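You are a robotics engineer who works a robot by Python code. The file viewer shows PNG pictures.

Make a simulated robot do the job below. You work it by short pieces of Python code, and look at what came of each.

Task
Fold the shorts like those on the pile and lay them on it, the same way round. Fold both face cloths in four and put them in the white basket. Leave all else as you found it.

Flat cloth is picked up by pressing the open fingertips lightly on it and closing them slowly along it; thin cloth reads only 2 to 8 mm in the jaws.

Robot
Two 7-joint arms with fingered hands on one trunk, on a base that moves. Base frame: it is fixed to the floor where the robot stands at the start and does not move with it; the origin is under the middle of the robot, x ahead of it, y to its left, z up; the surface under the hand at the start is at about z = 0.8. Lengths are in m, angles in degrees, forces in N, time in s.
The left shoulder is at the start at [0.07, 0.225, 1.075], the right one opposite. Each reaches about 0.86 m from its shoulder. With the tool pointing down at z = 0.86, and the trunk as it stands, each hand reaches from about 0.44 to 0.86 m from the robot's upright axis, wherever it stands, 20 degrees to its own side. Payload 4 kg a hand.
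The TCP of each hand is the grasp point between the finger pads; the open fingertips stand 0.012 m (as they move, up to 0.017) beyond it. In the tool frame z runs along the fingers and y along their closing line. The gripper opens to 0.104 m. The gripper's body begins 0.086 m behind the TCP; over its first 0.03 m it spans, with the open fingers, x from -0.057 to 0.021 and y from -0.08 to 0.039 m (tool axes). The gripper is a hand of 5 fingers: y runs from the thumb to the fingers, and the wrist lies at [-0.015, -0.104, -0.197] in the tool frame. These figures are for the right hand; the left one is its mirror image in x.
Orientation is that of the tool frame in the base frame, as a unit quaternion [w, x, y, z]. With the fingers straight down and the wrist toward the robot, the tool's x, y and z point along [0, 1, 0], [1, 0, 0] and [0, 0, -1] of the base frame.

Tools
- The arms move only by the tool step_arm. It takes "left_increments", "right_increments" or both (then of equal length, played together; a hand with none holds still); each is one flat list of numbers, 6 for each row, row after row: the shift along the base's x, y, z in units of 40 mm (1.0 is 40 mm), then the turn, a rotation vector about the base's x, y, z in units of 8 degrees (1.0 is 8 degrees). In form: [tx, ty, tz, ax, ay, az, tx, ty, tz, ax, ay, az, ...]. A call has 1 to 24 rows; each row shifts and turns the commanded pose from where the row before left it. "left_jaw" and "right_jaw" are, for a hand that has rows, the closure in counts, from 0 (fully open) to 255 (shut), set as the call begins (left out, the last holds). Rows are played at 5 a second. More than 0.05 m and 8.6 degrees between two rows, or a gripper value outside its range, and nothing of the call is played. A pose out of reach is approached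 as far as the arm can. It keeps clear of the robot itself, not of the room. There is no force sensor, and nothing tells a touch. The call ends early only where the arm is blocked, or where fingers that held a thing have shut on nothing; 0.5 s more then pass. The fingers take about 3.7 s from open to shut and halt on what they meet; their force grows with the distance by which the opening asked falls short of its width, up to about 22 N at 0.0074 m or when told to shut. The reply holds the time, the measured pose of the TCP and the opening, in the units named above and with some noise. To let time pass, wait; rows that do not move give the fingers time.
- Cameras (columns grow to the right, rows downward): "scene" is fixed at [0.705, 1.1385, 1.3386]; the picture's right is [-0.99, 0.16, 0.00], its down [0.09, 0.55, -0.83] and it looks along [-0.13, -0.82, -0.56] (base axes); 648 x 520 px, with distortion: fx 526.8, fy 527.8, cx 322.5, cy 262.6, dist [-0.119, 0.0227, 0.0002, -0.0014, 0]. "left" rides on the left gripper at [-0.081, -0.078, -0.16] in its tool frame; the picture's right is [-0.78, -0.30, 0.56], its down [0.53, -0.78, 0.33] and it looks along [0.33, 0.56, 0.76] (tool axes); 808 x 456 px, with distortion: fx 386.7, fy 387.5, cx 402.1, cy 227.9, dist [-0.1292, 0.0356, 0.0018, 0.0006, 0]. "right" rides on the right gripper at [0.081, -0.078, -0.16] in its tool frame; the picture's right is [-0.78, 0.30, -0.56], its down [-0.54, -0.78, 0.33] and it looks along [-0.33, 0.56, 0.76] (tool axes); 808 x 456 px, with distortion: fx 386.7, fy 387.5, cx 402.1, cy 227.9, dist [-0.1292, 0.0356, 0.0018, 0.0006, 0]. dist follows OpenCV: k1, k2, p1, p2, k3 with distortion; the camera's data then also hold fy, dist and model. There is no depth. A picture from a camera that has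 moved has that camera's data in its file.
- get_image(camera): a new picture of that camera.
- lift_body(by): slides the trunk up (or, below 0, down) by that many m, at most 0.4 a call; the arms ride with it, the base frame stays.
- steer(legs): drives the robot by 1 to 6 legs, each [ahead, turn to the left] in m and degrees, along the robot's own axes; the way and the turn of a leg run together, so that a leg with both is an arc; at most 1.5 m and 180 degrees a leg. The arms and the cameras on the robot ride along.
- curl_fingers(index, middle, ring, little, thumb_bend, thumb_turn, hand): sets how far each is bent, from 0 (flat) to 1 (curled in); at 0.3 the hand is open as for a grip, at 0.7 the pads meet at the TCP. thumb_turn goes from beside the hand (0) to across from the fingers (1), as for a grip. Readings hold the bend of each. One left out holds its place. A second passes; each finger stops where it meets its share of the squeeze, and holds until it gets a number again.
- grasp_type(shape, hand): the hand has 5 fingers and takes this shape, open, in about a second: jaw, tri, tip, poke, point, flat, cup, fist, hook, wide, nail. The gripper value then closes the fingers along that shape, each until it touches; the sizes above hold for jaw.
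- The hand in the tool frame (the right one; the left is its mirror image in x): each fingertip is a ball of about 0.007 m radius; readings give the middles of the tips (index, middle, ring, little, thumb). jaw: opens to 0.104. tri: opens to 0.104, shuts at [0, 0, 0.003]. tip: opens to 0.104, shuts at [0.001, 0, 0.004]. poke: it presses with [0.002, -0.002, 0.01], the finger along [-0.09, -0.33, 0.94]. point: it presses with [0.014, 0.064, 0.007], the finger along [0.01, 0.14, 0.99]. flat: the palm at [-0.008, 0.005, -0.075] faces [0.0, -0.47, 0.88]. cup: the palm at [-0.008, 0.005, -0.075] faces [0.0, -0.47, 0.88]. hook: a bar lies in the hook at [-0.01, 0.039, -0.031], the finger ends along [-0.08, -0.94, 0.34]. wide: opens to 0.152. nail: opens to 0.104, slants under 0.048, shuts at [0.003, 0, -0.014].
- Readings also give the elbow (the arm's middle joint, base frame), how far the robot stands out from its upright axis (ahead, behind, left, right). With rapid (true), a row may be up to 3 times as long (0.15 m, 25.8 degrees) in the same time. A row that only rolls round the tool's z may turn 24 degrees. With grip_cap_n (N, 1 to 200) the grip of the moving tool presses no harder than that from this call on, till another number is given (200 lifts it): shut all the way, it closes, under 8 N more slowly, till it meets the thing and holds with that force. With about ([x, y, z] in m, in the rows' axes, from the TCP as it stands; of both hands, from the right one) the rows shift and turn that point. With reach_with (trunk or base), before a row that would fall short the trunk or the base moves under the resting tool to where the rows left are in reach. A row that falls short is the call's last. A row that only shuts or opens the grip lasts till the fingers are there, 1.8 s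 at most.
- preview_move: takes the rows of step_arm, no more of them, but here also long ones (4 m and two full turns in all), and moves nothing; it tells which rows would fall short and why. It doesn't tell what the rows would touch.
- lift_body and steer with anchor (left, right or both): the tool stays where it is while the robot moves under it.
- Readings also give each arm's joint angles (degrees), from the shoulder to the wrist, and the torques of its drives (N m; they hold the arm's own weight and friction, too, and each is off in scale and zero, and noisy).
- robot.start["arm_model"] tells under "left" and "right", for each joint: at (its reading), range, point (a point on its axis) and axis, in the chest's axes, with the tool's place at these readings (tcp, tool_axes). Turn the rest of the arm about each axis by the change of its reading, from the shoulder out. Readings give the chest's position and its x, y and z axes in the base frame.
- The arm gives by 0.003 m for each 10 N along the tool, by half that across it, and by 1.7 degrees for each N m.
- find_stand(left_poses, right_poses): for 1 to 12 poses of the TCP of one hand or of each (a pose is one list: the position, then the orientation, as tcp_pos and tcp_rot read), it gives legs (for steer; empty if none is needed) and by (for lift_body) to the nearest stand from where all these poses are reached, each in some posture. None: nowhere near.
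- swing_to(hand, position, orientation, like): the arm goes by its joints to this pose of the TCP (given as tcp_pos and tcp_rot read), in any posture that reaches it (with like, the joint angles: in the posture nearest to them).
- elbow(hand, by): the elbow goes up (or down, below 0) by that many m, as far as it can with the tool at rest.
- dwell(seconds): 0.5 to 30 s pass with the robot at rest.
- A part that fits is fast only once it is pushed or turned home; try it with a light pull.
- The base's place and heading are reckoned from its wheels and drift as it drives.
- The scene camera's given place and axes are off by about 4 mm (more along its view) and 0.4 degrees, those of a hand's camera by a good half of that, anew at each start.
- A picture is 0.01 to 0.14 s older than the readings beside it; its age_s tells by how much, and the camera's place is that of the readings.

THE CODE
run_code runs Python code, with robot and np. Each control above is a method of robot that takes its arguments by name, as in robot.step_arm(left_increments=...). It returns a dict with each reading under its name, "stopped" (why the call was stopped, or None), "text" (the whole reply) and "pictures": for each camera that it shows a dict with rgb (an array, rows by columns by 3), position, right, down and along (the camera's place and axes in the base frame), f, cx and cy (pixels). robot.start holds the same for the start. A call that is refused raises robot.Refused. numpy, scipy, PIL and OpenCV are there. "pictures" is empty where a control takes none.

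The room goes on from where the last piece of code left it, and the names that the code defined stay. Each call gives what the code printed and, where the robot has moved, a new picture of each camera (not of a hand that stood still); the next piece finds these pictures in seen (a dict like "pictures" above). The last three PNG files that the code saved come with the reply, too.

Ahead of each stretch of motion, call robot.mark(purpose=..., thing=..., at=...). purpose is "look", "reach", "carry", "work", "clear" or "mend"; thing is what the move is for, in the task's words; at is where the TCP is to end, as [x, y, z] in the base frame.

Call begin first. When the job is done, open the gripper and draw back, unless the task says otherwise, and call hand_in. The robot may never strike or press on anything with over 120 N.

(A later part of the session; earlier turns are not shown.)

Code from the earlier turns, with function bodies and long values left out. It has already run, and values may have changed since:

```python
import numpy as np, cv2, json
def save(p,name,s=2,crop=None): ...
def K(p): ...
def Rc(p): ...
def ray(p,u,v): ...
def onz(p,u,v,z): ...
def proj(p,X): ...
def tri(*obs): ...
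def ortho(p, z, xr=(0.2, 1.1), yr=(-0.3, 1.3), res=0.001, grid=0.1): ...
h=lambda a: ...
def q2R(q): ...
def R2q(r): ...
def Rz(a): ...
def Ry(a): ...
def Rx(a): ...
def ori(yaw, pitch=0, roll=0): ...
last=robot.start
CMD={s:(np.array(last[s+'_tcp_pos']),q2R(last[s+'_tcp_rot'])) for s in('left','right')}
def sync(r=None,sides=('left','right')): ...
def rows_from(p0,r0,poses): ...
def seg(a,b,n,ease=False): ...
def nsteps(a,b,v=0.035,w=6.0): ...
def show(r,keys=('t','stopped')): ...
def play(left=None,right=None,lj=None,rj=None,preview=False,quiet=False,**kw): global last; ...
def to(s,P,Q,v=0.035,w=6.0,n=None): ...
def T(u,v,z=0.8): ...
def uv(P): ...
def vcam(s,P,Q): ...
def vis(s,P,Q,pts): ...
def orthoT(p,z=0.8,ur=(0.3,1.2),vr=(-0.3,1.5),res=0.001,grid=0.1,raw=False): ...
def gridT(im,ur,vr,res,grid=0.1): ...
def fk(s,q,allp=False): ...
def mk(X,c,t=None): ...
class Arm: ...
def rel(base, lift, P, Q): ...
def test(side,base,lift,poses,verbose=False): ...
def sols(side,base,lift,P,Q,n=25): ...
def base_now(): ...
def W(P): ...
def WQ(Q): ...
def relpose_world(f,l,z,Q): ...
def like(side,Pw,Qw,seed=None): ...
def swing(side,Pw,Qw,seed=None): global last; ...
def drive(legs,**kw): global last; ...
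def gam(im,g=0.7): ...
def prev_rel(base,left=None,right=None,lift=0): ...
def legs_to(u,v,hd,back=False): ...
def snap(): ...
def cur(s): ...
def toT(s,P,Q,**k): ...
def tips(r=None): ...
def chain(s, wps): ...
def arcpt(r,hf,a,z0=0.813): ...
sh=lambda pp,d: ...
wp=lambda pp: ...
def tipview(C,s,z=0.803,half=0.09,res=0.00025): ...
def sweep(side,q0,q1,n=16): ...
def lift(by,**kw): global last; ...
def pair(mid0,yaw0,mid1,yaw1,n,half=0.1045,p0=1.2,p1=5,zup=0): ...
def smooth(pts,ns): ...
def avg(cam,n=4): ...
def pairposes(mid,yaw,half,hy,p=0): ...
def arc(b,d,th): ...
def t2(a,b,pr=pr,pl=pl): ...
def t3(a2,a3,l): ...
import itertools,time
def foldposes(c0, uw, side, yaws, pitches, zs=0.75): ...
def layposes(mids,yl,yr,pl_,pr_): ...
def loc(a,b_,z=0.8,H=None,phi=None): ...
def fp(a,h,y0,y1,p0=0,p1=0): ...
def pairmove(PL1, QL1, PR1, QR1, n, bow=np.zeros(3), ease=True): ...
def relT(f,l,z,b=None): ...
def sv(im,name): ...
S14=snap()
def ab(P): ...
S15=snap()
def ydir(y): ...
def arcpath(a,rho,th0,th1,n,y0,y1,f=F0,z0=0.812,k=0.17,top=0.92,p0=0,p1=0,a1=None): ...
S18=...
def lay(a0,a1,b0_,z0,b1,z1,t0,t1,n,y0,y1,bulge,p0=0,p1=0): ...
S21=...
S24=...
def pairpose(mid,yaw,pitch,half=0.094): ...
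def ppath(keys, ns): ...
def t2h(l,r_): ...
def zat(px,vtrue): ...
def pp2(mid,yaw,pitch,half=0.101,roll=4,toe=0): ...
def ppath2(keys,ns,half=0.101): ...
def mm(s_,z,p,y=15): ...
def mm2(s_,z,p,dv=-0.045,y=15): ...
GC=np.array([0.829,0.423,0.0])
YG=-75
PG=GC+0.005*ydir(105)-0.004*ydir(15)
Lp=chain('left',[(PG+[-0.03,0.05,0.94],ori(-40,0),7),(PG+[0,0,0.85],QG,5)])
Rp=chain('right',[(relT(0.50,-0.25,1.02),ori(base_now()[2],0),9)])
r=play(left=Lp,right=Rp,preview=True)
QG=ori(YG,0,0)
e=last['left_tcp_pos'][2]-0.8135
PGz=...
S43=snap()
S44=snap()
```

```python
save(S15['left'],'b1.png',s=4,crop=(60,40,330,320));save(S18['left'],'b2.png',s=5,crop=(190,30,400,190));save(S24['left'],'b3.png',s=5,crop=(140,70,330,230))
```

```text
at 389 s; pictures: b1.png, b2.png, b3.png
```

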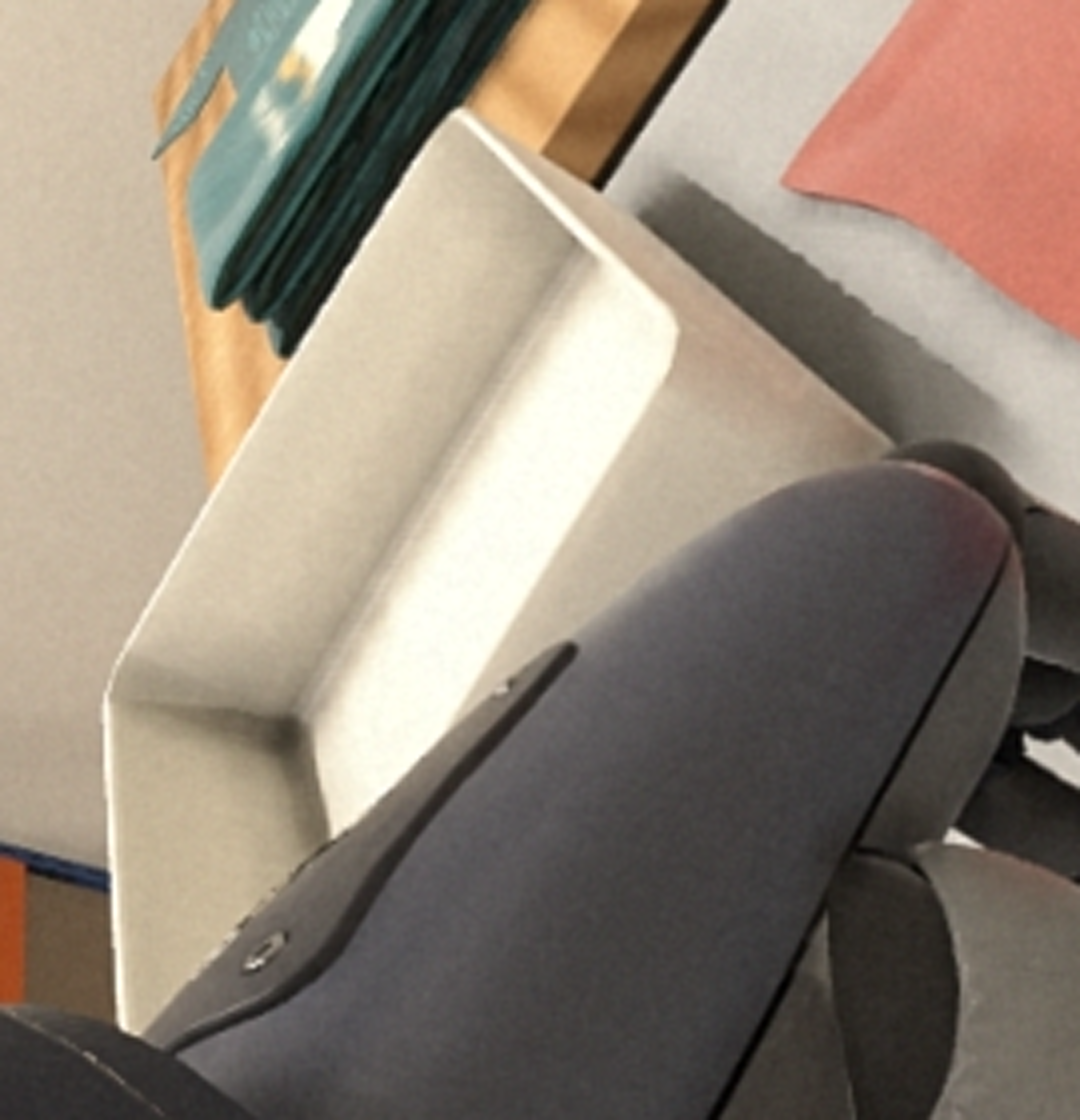

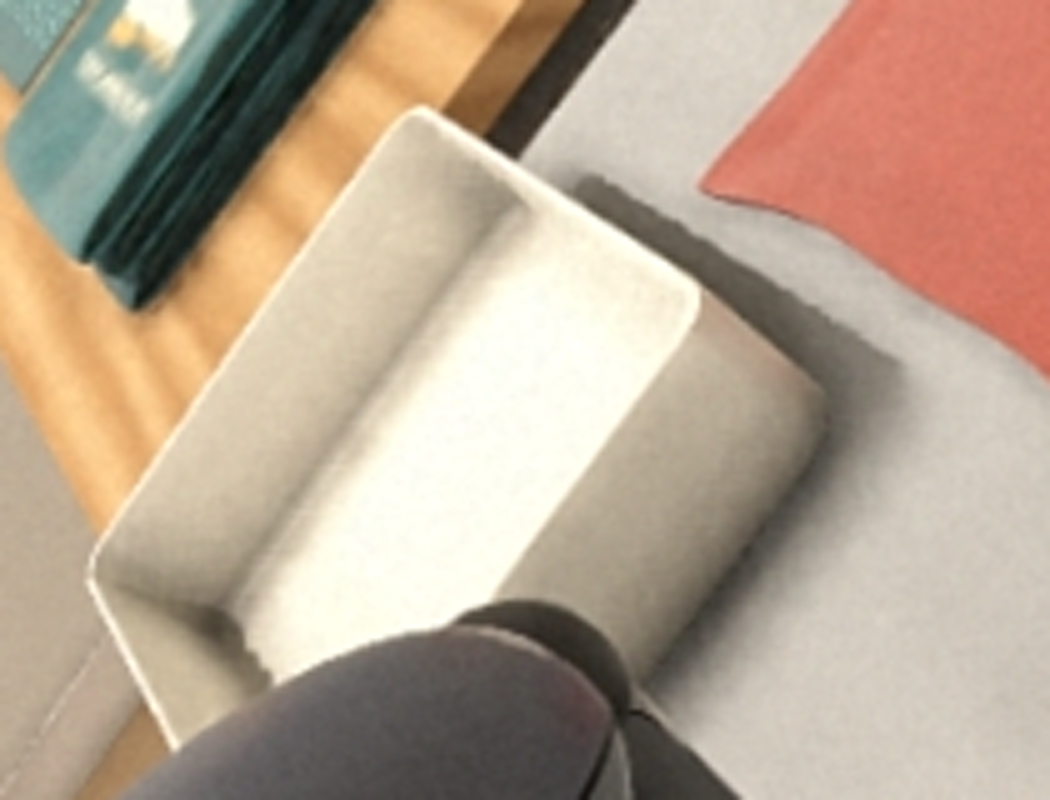

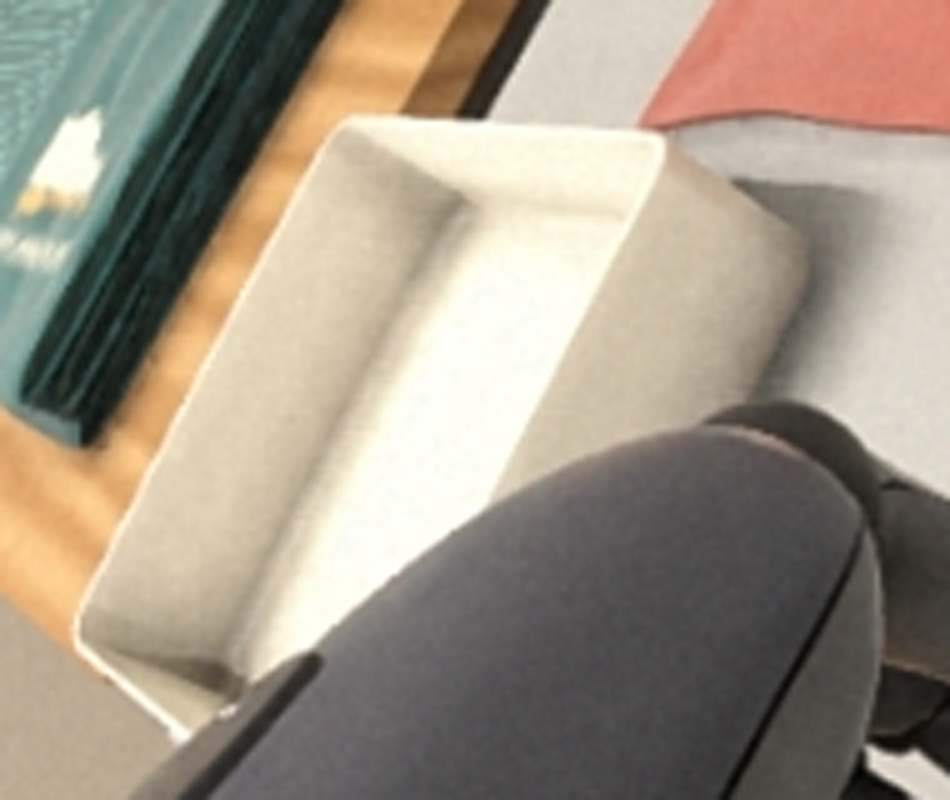

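```python
def o1(p):return (S15['left'],60+p[0]/4,40+p[1]/4)
def o2(p):return (S18['left'],190+p[0]/5,30+p[1]/5)
def o3(p):return (S24['left'],140+p[0]/5,70+p[1]/5)
for nm,a,b_,c in [('far-left',(460,111),(420,108),(346,120)),('far-right',(677,318),(698,290),(661,137)),('near-left',(106,692),(92,570),(77,637)),('floor near-left',(298,735),(228,622),(230,690)),('red nl',(783,182),(701,188),(640,122))]:
    X,e=tri(o1(a),o2(b_),o3(c));print(nm,np.round(uv(X),3),e)
for px in [(271,140)]: print('foot',np.round(uv(onz(S18['left'],190+828/5,30+420/5,0.803)),3))
print('near-right rim',np.round(uv(onz(S14['left'],262,418,0.87)),3),np.round(uv(onz(S21['left'],168,80,0.87)),3))
for b in [(0.12,1.05,0),(0.15,1.05,0),(0.15,1.0,0),(0.18,1.05,0),(0.15,1.1,0),(0.15,1.0,10)]:
    bk=[((0.54,v,z),ori(-90,p)) for v,z,p in [(1.30,1.05,0),(1.30,0.93,0),(1.15,0.83,-5)]]
    rL=[((0.857,1.2,z),ori(0,0,-4)) for z in (0.812,0.98)]+[((0.74,1.2,0.95),ori(0,0,-4)),((0.91,1.2,0.824),ori(0,-3,-4))];rR=[((P[0],1.0,P[2]),ori(0,0,4)) for P,_ in rL]
    print(b,test('left',b,0.155,bk),test('left',b,0.155,rL),test('right',b,0.155,rR),test('left',b,0.155,[((0.85,1.1,0.815),ori(-90,0))]))
```

```text
far-left [0.673 1.377 0.865] [0.0007, 0.0015, 0.0011]
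far-right [0.669 1.101 0.865] [0.0009, 0.0019, 0.0014]
near-left [0.43  1.378 0.867] [0.0003, 0.0015, 0.0017]
floor near-left [0.434 1.39  0.796] [0.0017, 0.0027, 0.0036]
red nl [0.712 1.252 0.805] [0.001, 0.0021, 0.0012]
foot [0.662 1.092 0.803]
near-right rim [0.434 1.088 0.87 ] [0.432 1.068 0.87 ]
(0.12, 1.05, 0) 31.2 -27.4 -34.3 -73.9
(0.15, 1.05, 0) 25.0 24.6 14.0 -45.2
(0.15, 1.0, 0) 29.6 26.3 -19.2 -40.5
(0.18, 1.05, 0) 19.1 33.4 28.7 -16.4
(0.15, 1.1, 0) 21.8 17.3 26.9 -53.6
(0.15, 1.0, 10) 36.5 -38.9 33.7 -79.7
at 389 s; pictures: none, as the robot has not moved
```

```python
bk=[((0.55,v,z),ori(-90,p)) for v,z,p in [(1.31,1.05,0),(1.31,0.93,0),(1.16,0.83,-5)]]
res=[]
for lf in (0.155,):
 for yawl,mid in [(0,(0.80,0.92)),(-15,(0.80,0.90))]:
  for b in itertools.product([0.15,0.18,0.21],[1.0,1.04,1.08],[-8,0,8]):
    seqL=[];seqR=[]
    for m,y,p in [((0.857,1.1,0.812),0,0),((0.857,1.1,0.99),0,0),((*(np.array(mid)-0.175*ydir(yawl)[:2]),0.955),yawl,0),((*mid,0.824),yawl,-3)]:
        a,c_=pp2(m,y,p);seqL.append(a);seqR.append(c_)
    c2=np.array(mid)-0.05*ydir(yawl)[:2]
    res.append((float(test('left',b,lf,bk)),float(test('left',b,lf,seqL)),float(test('right',b,lf,seqR)),float(test('left',b,lf,[((*c2,0.815),ori(yawl-90,0))])),b,lf,yawl))
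res.sort(key=lambda x:-min(x[:4]))
for r in res[:10]:print(r)
```

```text
(20.3, 23.1, 21.6, 21.7, (0.15, 1.08, -8), 0.155, 0)
(18.2, 17.5, 15.2, 34.6, (0.18, 1.04, -8), 0.155, 0)
(32.6, 24.4, 14.8, 21.0, (0.15, 1.0, 0), 0.155, 0)
(23.8, 22.3, 14.7, 29.8, (0.15, 1.04, -8), 0.155, 0)
(23.8, 24.7, 14.7, 19.2, (0.15, 1.04, -8), 0.155, -15)
(14.5, 20.9, 16.2, 27.4, (0.18, 1.08, -8), 0.155, 0)
(22.1, 12.7, 15.3, 41.1, (0.18, 1.0, -8), 0.155, 0)
(22.1, 15.7, 12.6, 34.4, (0.18, 1.0, -8), 0.155, -15)
(28.7, 25.9, 14.9, 11.7, (0.15, 1.04, 0), 0.155, 0)
(18.2, 19.2, 11.0, 27.3, (0.18, 1.04, -8), 0.155, -15)
at 389 s; pictures: none, as the robot has not moved
```

```python
hd=base_now()[2]
Lp=toT('left',relT(0.42,0.27,1.07),ori(hd-83,0),n=9)
r=play(left=Lp,preview=True)
if 'every row is in reach' in r['text']:
    play(left=Lp)
    lg=legs_to(0.155,1.06,-5);print(lg)
    drive(lg[:2])
    print(last['left_fingertips'])
    S45=snap()
```

```text
every row is in reach
left fingertips at the last pose, as now bent (base frame): [[0.568, 0.615, 1.065], [0.583, 0.619, 1.064], [0.603, 0.625, 1.069], [0.617, 0.627, 1.081], [0.57, 0.636, 1.066]]
t 392.5 stopped None base [0.1806, 0.3137, 5.1] chest [0.1815, 0.3114, 1.23]
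  left [0.5746, 0.6196, 1.0694] err [-0.0003 -0.0004 -0.0006] rot err 0.1 w 0.0 q [89.7, 77.9, -82.9, 113.7, 120.2, -71.2, -49.9] elb [0.293, 0.866, 1.232]
  right [0.7008, 0.1086, 1.0198] err [ 0.     -0.0005 -0.0002] rot err 0.4 w 0.0649 q [82.0, 66.0, -83.4, 125.6, 54.6, -73.4, 63.8] elb [0.447, -0.186, 1.211]
[[0, np.float64(103.68701044096241)], [np.float64(0.797349013920504), 0], [0, np.float64(-101.38701044096241)]]
t 401.3 stopped None base [-0.0756, 1.0986, 108.3] chest [-0.0746, 1.0973, 1.23]
  left [-0.4651, 1.4093, 1.0695] err [0. 0. 0.] rot err 0.0 w 0.0 q [89.6, 77.8, -82.8, 113.7, 120.1, -71.1, -49.6] elb [-0.641, 1.078, 1.232]
  right [0.0031, 1.6491, 1.0198] err [0. 0. 0.] rot err 0.0 w 0.0649 q [81.8, 66.2, -83.2, 125.7, 54.5, -73.0, 63.6] elb [0.349, 1.469, 1.211]
 base T [ 0.1621  1.0892 95.9   ]
[[-0.0065, -0.0011, 0.0028], [0.0067, 0.0054, 0.0058], [0.0278, 0.0021, 0.0018], [0.0427, 0.0021, -0.0125], [0.0096, -0.0162, 0.0029]]
at 402 s; pictures: scene, right, left
```

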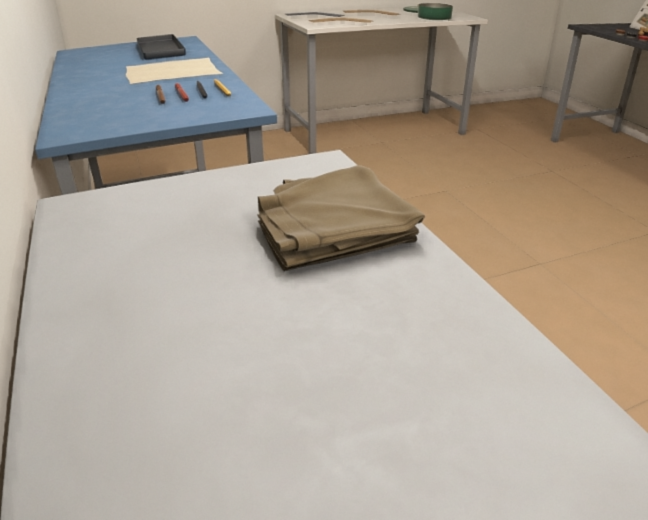

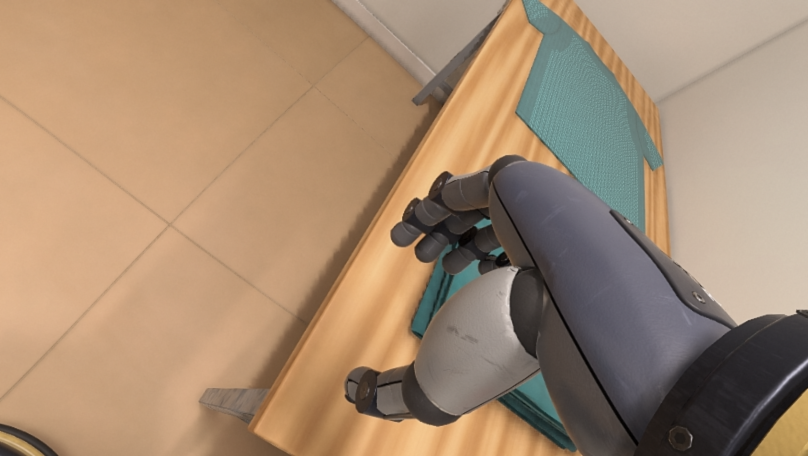

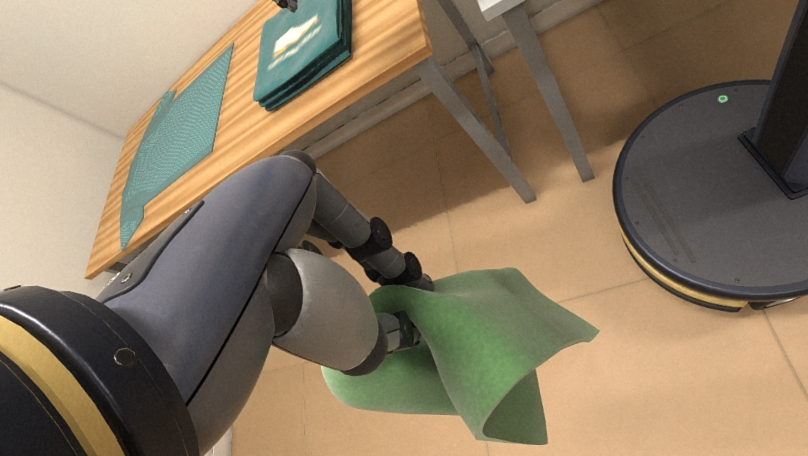

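```python
drive([[0,-104]])
print(last['left_fingertips'],[np.round(uv(CMD[s][0]),3) for s in ('left','right')])
S46=snap()
sv(orthoT(S46['left'],z=0.865,ur=(0.3,1.1),vr=(0.7,1.5),res=0.0008,grid=0.05),'oL.png')
sv(orthoT(S46['right'],z=0.803,ur=(0.35,1.15),vr=(0.6,1.45),res=0.0008,grid=0.05),'oR.png')
```

```text
t 406.9 stopped None base [-0.0769, 1.0997, 3.9] chest [-0.0749, 1.0966, 1.23]
  left [0.3238, 1.3979, 1.0697] err [0. 0. 0.] rot err 0.0 w 0.0 q [89.5, 77.6, -82.6, 113.5, 120.2, -71.4, -49.7] elb [0.047, 1.65, 1.232]
  right [0.4407, 0.8854, 1.0198] err [0. 0. 0.] rot err 0.0 w 0.0649 q [81.8, 66.3, -83.1, 125.7, 54.5, -73.0, 63.5] elb [0.18, 0.594, 1.211]
 base T [ 0.161   1.0906 -8.5   ]
[[-0.0062, 0.0033, 0.0031], [0.0082, 0.0033, 0.0051], [0.0277, 0.0, -0.0001], [0.0427, 0.0021, -0.0125], [-0.0014, -0.0174, 0.0041]] [array([0.616, 1.296, 1.07 ]), array([0.62, 0.77, 1.02])]
at 407 s; pictures: scene, right, left, oL.png, oR.png
```

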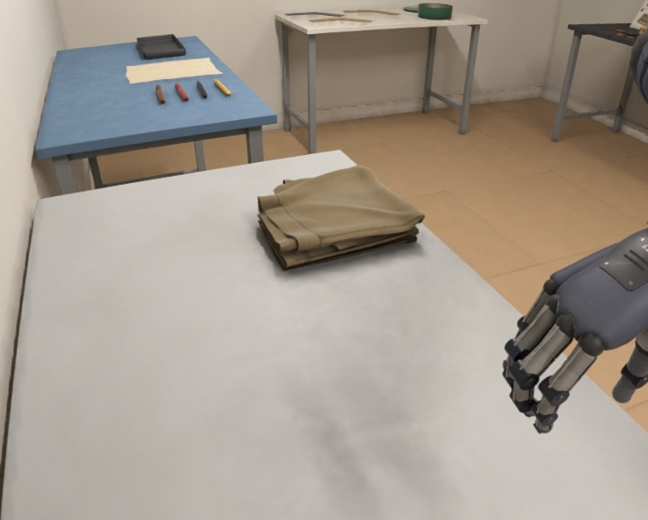

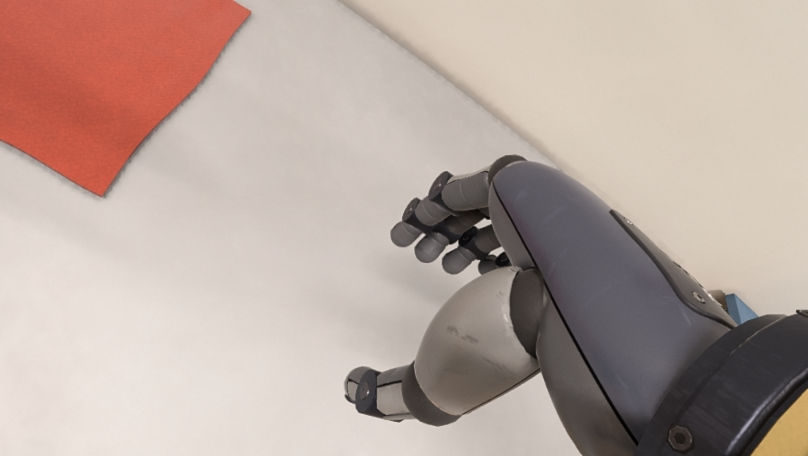

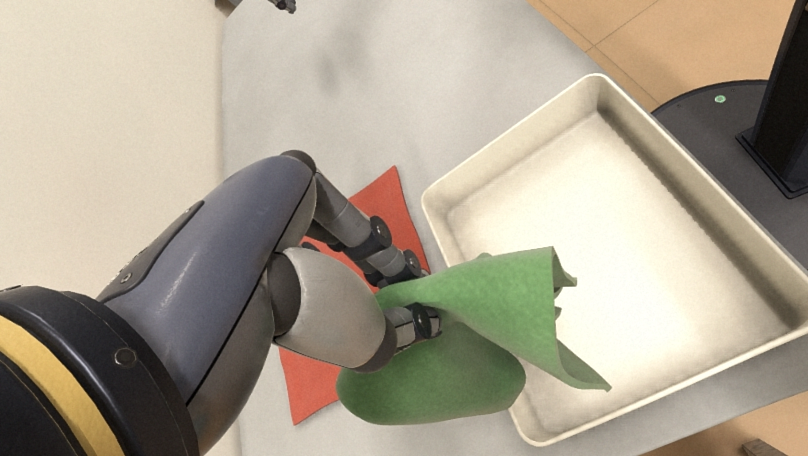

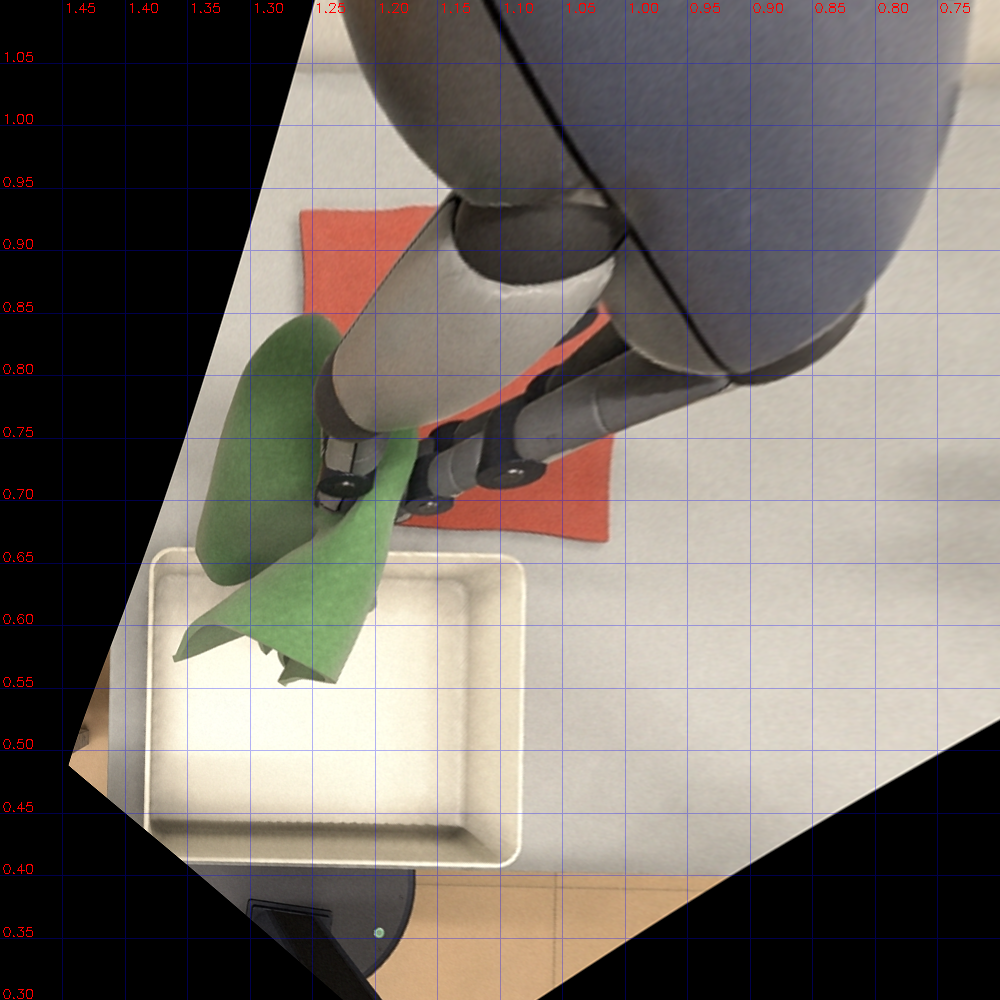

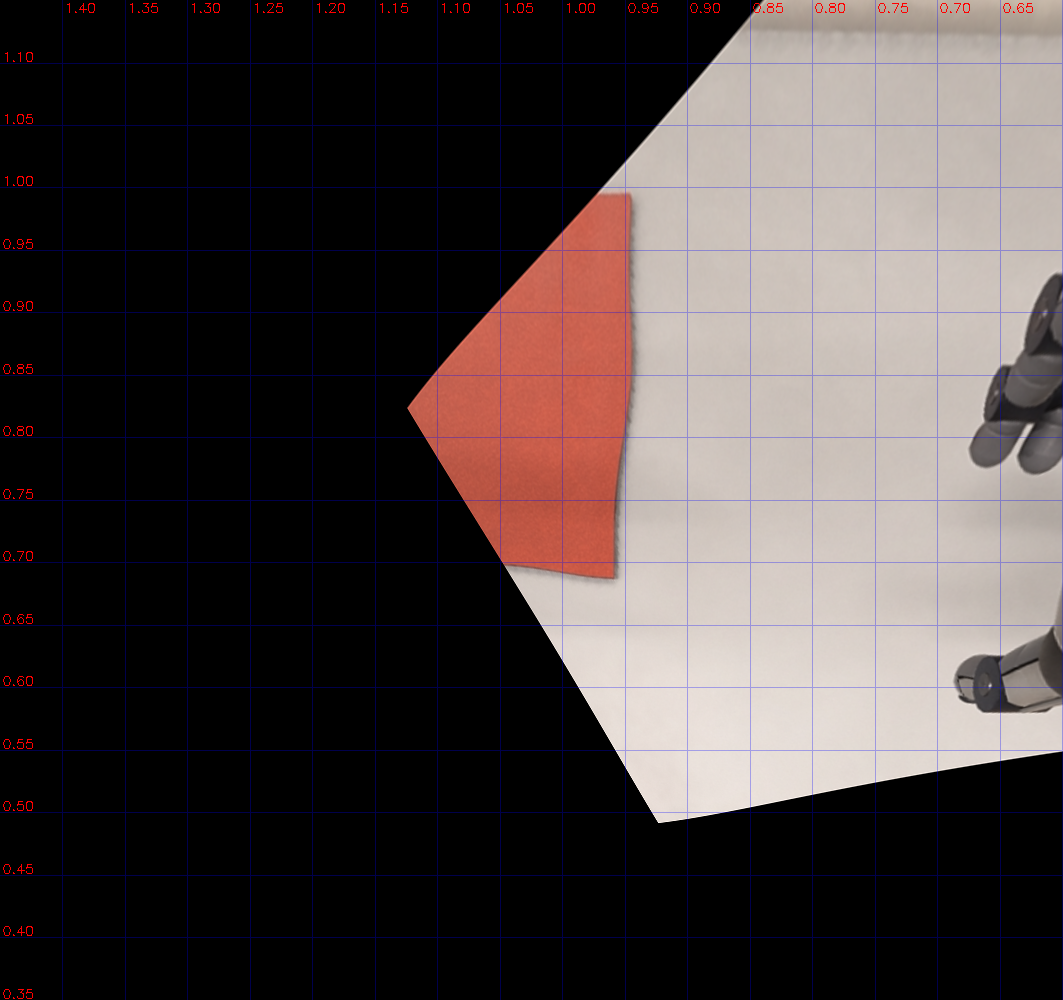

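```python
robot.mark(purpose='carry',thing='green face cloth (into the white basket)',at=[float(x) for x in T(0.54,1.165,0.827)])
def hpath(keys,ns,roll=0):
    return [(W((u,v,z)),WQ(ori(y,p,roll))) for u,v,z,y,p in smooth(keys,ns)]
c=uv(CMD['left'][0])
keys=[[c[0],c[1],c[2],-91.5,0],[0.555,1.345,1.035,-90,-3],[0.54,1.345,0.995,-90,-6],[0.54,1.29,0.935,-90,-8],[0.54,1.22,0.87,-90,-6],[0.54,1.185,0.842,-90,-3]]
Lp=hpath(keys,[4,2,4,5,3])
r=play(left=Lp+hpath([keys[-1],[0.54,1.165,0.827,-90,0]],[2]),preview=True)
if 'every row is in reach' in r['text']:
    play(left=Lp)
    S47=snap()
    save(S47['left'],'l47.png',s=1.5)
```

```text
every row is in reach
left fingertips at the last pose, as now bent (base frame): [[0.271, 1.25, 0.823], [0.285, 1.253, 0.822], [0.304, 1.26, 0.827], [0.319, 1.262, 0.839], [0.271, 1.27, 0.823]]
t 411.6 stopped None base [-0.0769, 1.0997, 3.9] chest [-0.075, 1.097, 1.2304]
  left [0.2721, 1.2734, 0.8421] err [-0.0008  0.0001  0.0001] rot err 0.3 w 0.0 q [65.4, 61.4, -99.5, 122.1, 76.0, -38.7, -23.4] elb [0.117, 1.617, 1.155]
  right [0.4407, 0.8857, 1.02] err [0.     0.0003 0.0002] rot err 0.2 w 0.0649 q [81.8, 66.3, -83.2, 125.7, 54.5, -73.0, 63.5] elb [0.181, 0.595, 1.211]
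at 412 s; pictures: scene, left, l47.png
```

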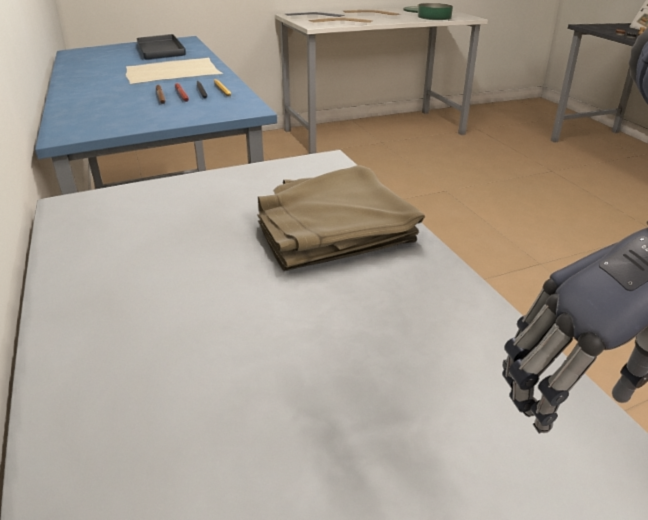

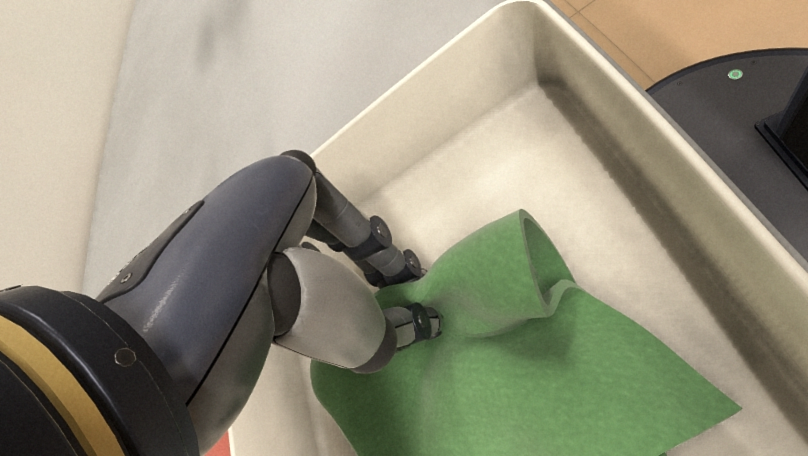

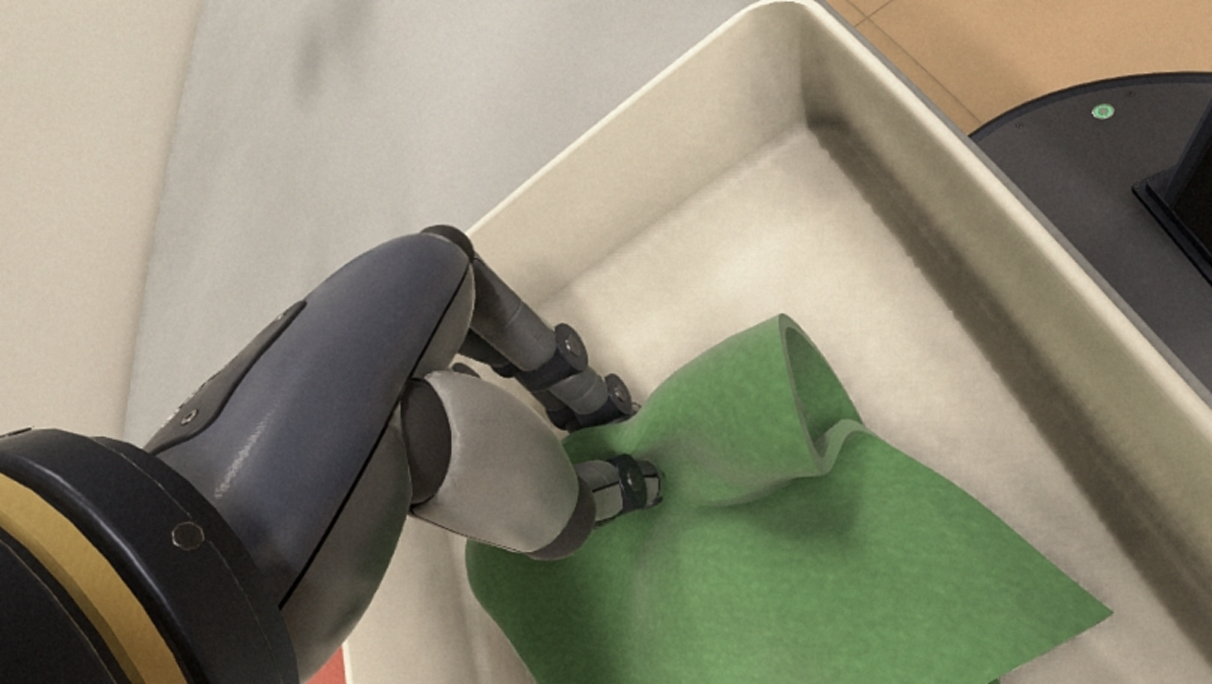

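```python
play(left=hpath([keys[-1],[0.54,1.16,0.83,-90,-3]],[3]))
robot.mark(purpose='clear',thing='green face cloth (in the basket)',at=[float(x) for x in T(0.56,1.22,1.0)])
play(left=[CMD['left']]*7,lj=150)
play(left=hpath([[0.54,1.16,0.83,-90,-3],[0.54,1.158,0.88,-90,-2],[0.55,1.19,0.95,-88,0],[0.58,1.25,1.02,-80,0]],[3,3,3]))
S48=snap()
save(S48['left'],'l48.png',s=1.5)
sv(orthoT(S48['left'],z=0.815,ur=(0.38,0.72),vr=(1.05,1.42),res=0.0004,grid=0.05),'oL.png')
```

```text
t 412.7 stopped None base [-0.0769, 1.0997, 3.9] chest [-0.0752, 1.0969, 1.2305]
  left [0.2779, 1.2489, 0.8312] err [-0.0004  0.      0.0012] rot err 0.2 w 0.0 q [63.9, 56.5, -99.1, 120.2, 71.5, -38.9, -18.2] elb [0.137, 1.602, 1.14]
  right [0.4406, 0.8856, 1.02] err [-0.0001  0.0002  0.0002] rot err 0.2 w 0.0649 q [81.8, 66.3, -83.2, 125.7, 54.4, -73.0, 63.5] elb [0.181, 0.595, 1.211]
t 415.4 stopped None base [-0.0769, 1.0997, 3.9] chest [-0.075, 1.097, 1.2304]
  left [0.278, 1.2495, 0.8302] err [-0.0003  0.0006  0.0002] rot err 0.2 w 0.0435 q [63.8, 56.5, -99.1, 120.1, 71.5, -38.7, -18.4] elb [0.137, 1.602, 1.14]
  right [0.4407, 0.8857, 1.02] err [0.     0.0003 0.0002] rot err 0.2 w 0.0649 q [81.8, 66.3, -83.1, 125.7, 54.5, -73.0, 63.5] elb [0.181, 0.595, 1.211]
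t 417.6 stopped None base [-0.0769, 1.0997, 3.9] chest [-0.0752, 1.0972, 1.2304]
  left [0.297, 1.3467, 1.02] err [-0.0011  0.0013  0.    ] rot err 0.3 w 0.0439 q [81.8, 79.6, -83.9, 128.1, 104.3, -55.5, -28.5] elb [0.035, 1.652, 1.221]
  right [0.4405, 0.8858, 1.0201] err [-0.0002  0.0004  0.0003] rot err 0.2 w 0.0649 q [81.8, 66.3, -83.1, 125.7, 54.5, -72.9, 63.5] elb [0.18, 0.595, 1.211]
at 418 s; pictures: scene, left, l48.png, oL.png
```

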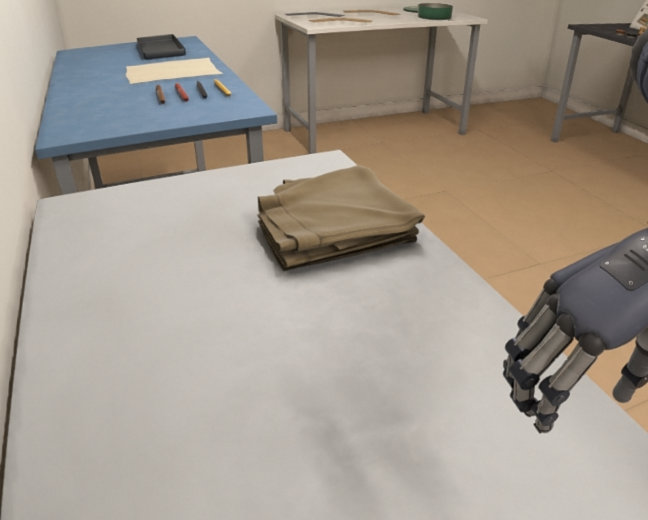

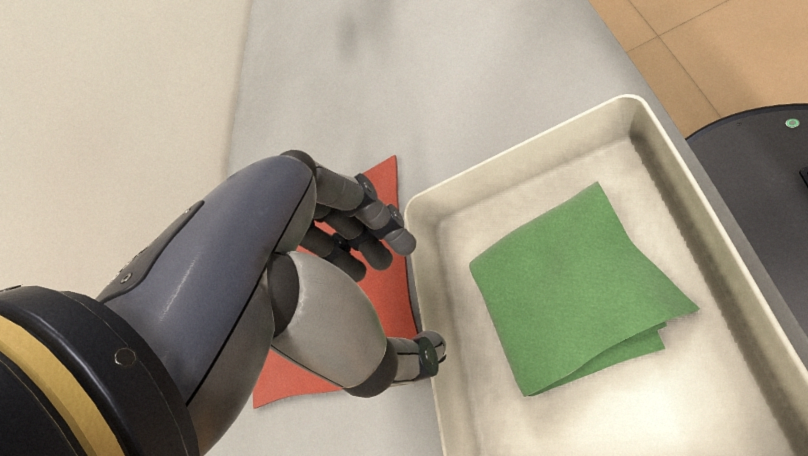

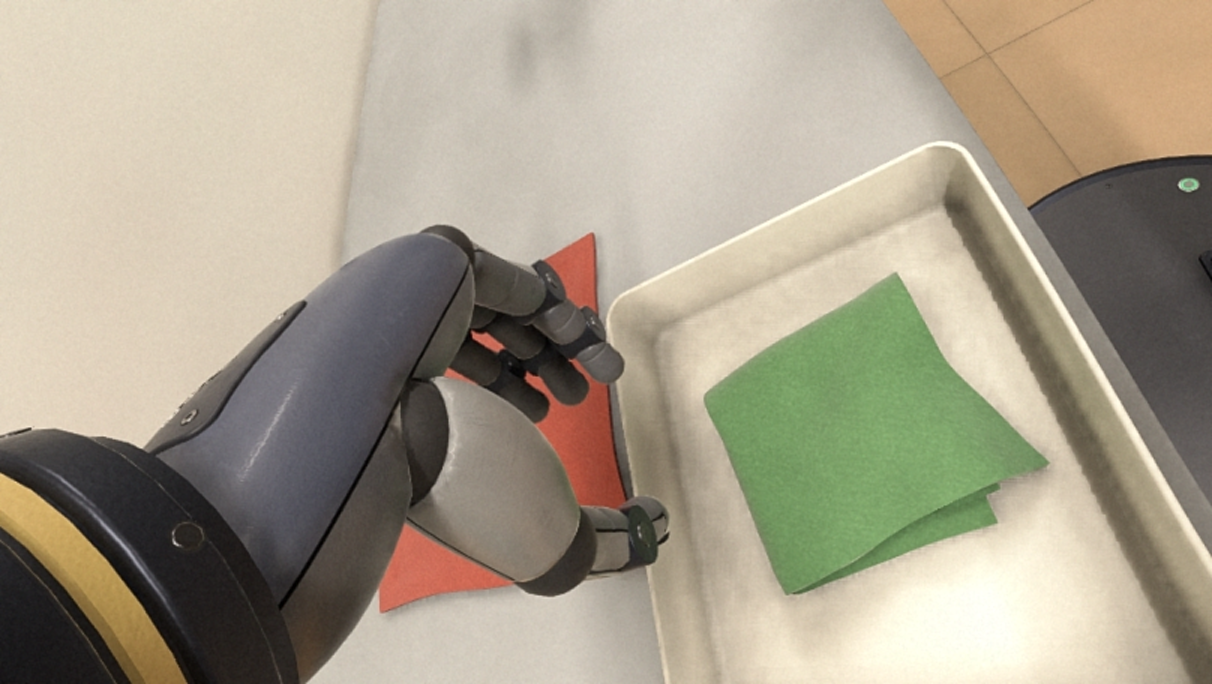

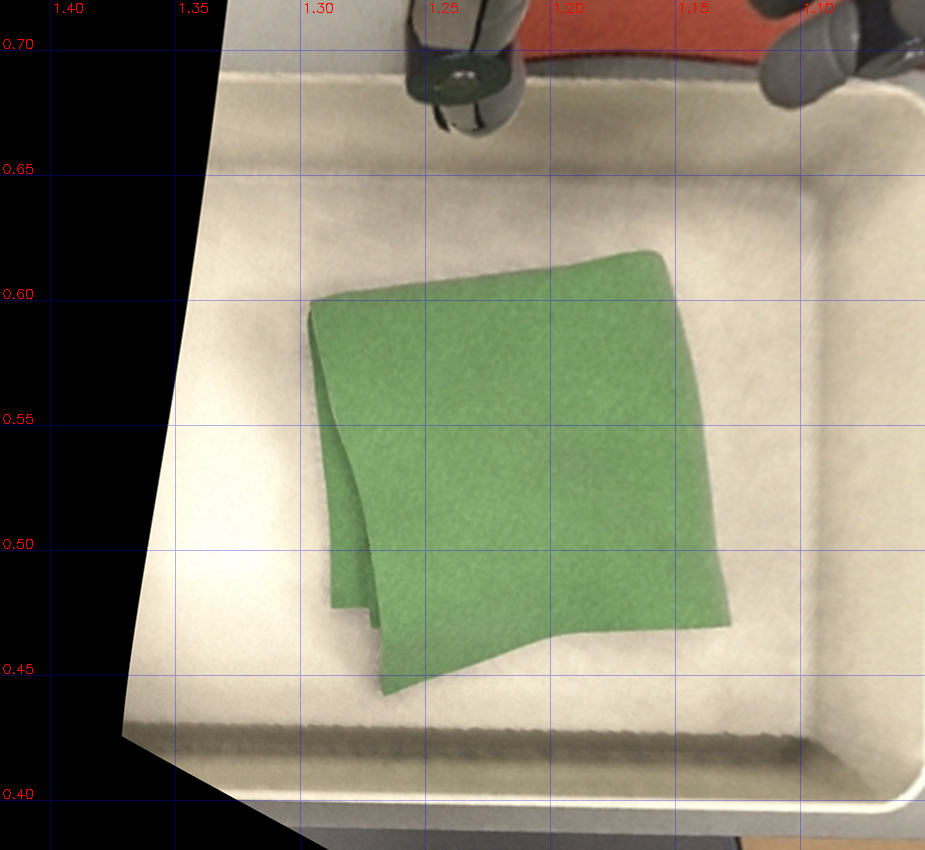

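```python
for nm,p,pts in [('L48',S48['left'],[(396,155),(253,407)]),('L46',S46['left'],[(395,166),(293,424)]),('R46',S46['right'],[(104,196),(251,11)])]:
    for px in pts: print(nm,px,np.round(uv(onz(p,*px,0.803)),3))
RM=np.array([0.8435,1.101,0.85])
(PL,QL),(PR,QR)=pp2(RM,-1.7,0)
robot.mark(purpose='reach',thing='red face cloth (middle line)',at=[float(x) for x in T(PR[0],PR[1],0.812)])
Lp=chain('left',[((0.72,1.24,0.98),ori(-35,0,-2),6),(PL+[-0.02,0.005,0.05],QL,5),(PL,QL,2)]);Rp=chain('right',[((0.74,0.89,0.97),ori(-5,0,2),6),(PR+[-0.02,-0.015,0.05],QR,5),(PR,QR,2)])
r=play(left=Lp,right=Rp,preview=True)
if 'every row is in reach' in r['text']:
    play(left=Lp,right=Rp,lj=135,rj=135)
    S49=snap()
    sv(orthoT(S49['left'],z=0.803,ur=(0.65,1.07),vr=(0.89,1.31),res=0.0005,grid=0.05),'oL.png')
    sv(orthoT(S49['right'],z=0.803,ur=(0.65,1.07),vr=(0.89,1.31),res=0.0005,grid=0.05),'oR.png')
```

```text
L48 (396, 155) [0.687 0.956 0.803]
L48 (253, 407) [0.998 1.239 0.803]
L46 (395, 166) [0.688 0.956 0.803]
L46 (293, 424) [0.998 1.238 0.803]
R46 (104, 196) [0.689 0.958 0.803]
R46 (251, 11) [0.996 0.946 0.803]
every row is in reach
left fingertips at the last pose, as now bent (base frame): [[0.597, 1.355, 0.846], [0.594, 1.372, 0.845], [0.591, 1.388, 0.848], [0.59, 1.405, 0.859], [0.539, 1.351, 0.847]]
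right fingertips at the last pose, as now bent (base frame): [[0.644, 1.171, 0.847], [0.647, 1.155, 0.846], [0.65, 1.138, 0.848], [0.655, 1.122, 0.86], [0.565, 1.15, 0.847]]
t 420.7 stopped None base [-0.077, 1.0997, 3.9] chest [-0.0755, 1.0967, 1.2297]
  left [0.5678, 1.356, 0.8493] err [-0.0008  0.0003 -0.0007] rot err 0.2 w 0.0486 q [69.4, 39.0, -90.5, 79.7, 43.4, -50.4, 66.6] elb [0.217, 1.536, 1.135]
  right [0.6058, 1.1574, 0.8505] err [-0.0004  0.0002  0.0005] rot err 0.2 w 0.0496 q [69.4, 8.1, -88.2, 58.0, 43.8, -51.7, 59.0] elb [0.32, 0.872, 1.114]
at 421 s; pictures: scene, right, left, oL.png, oR.png
```

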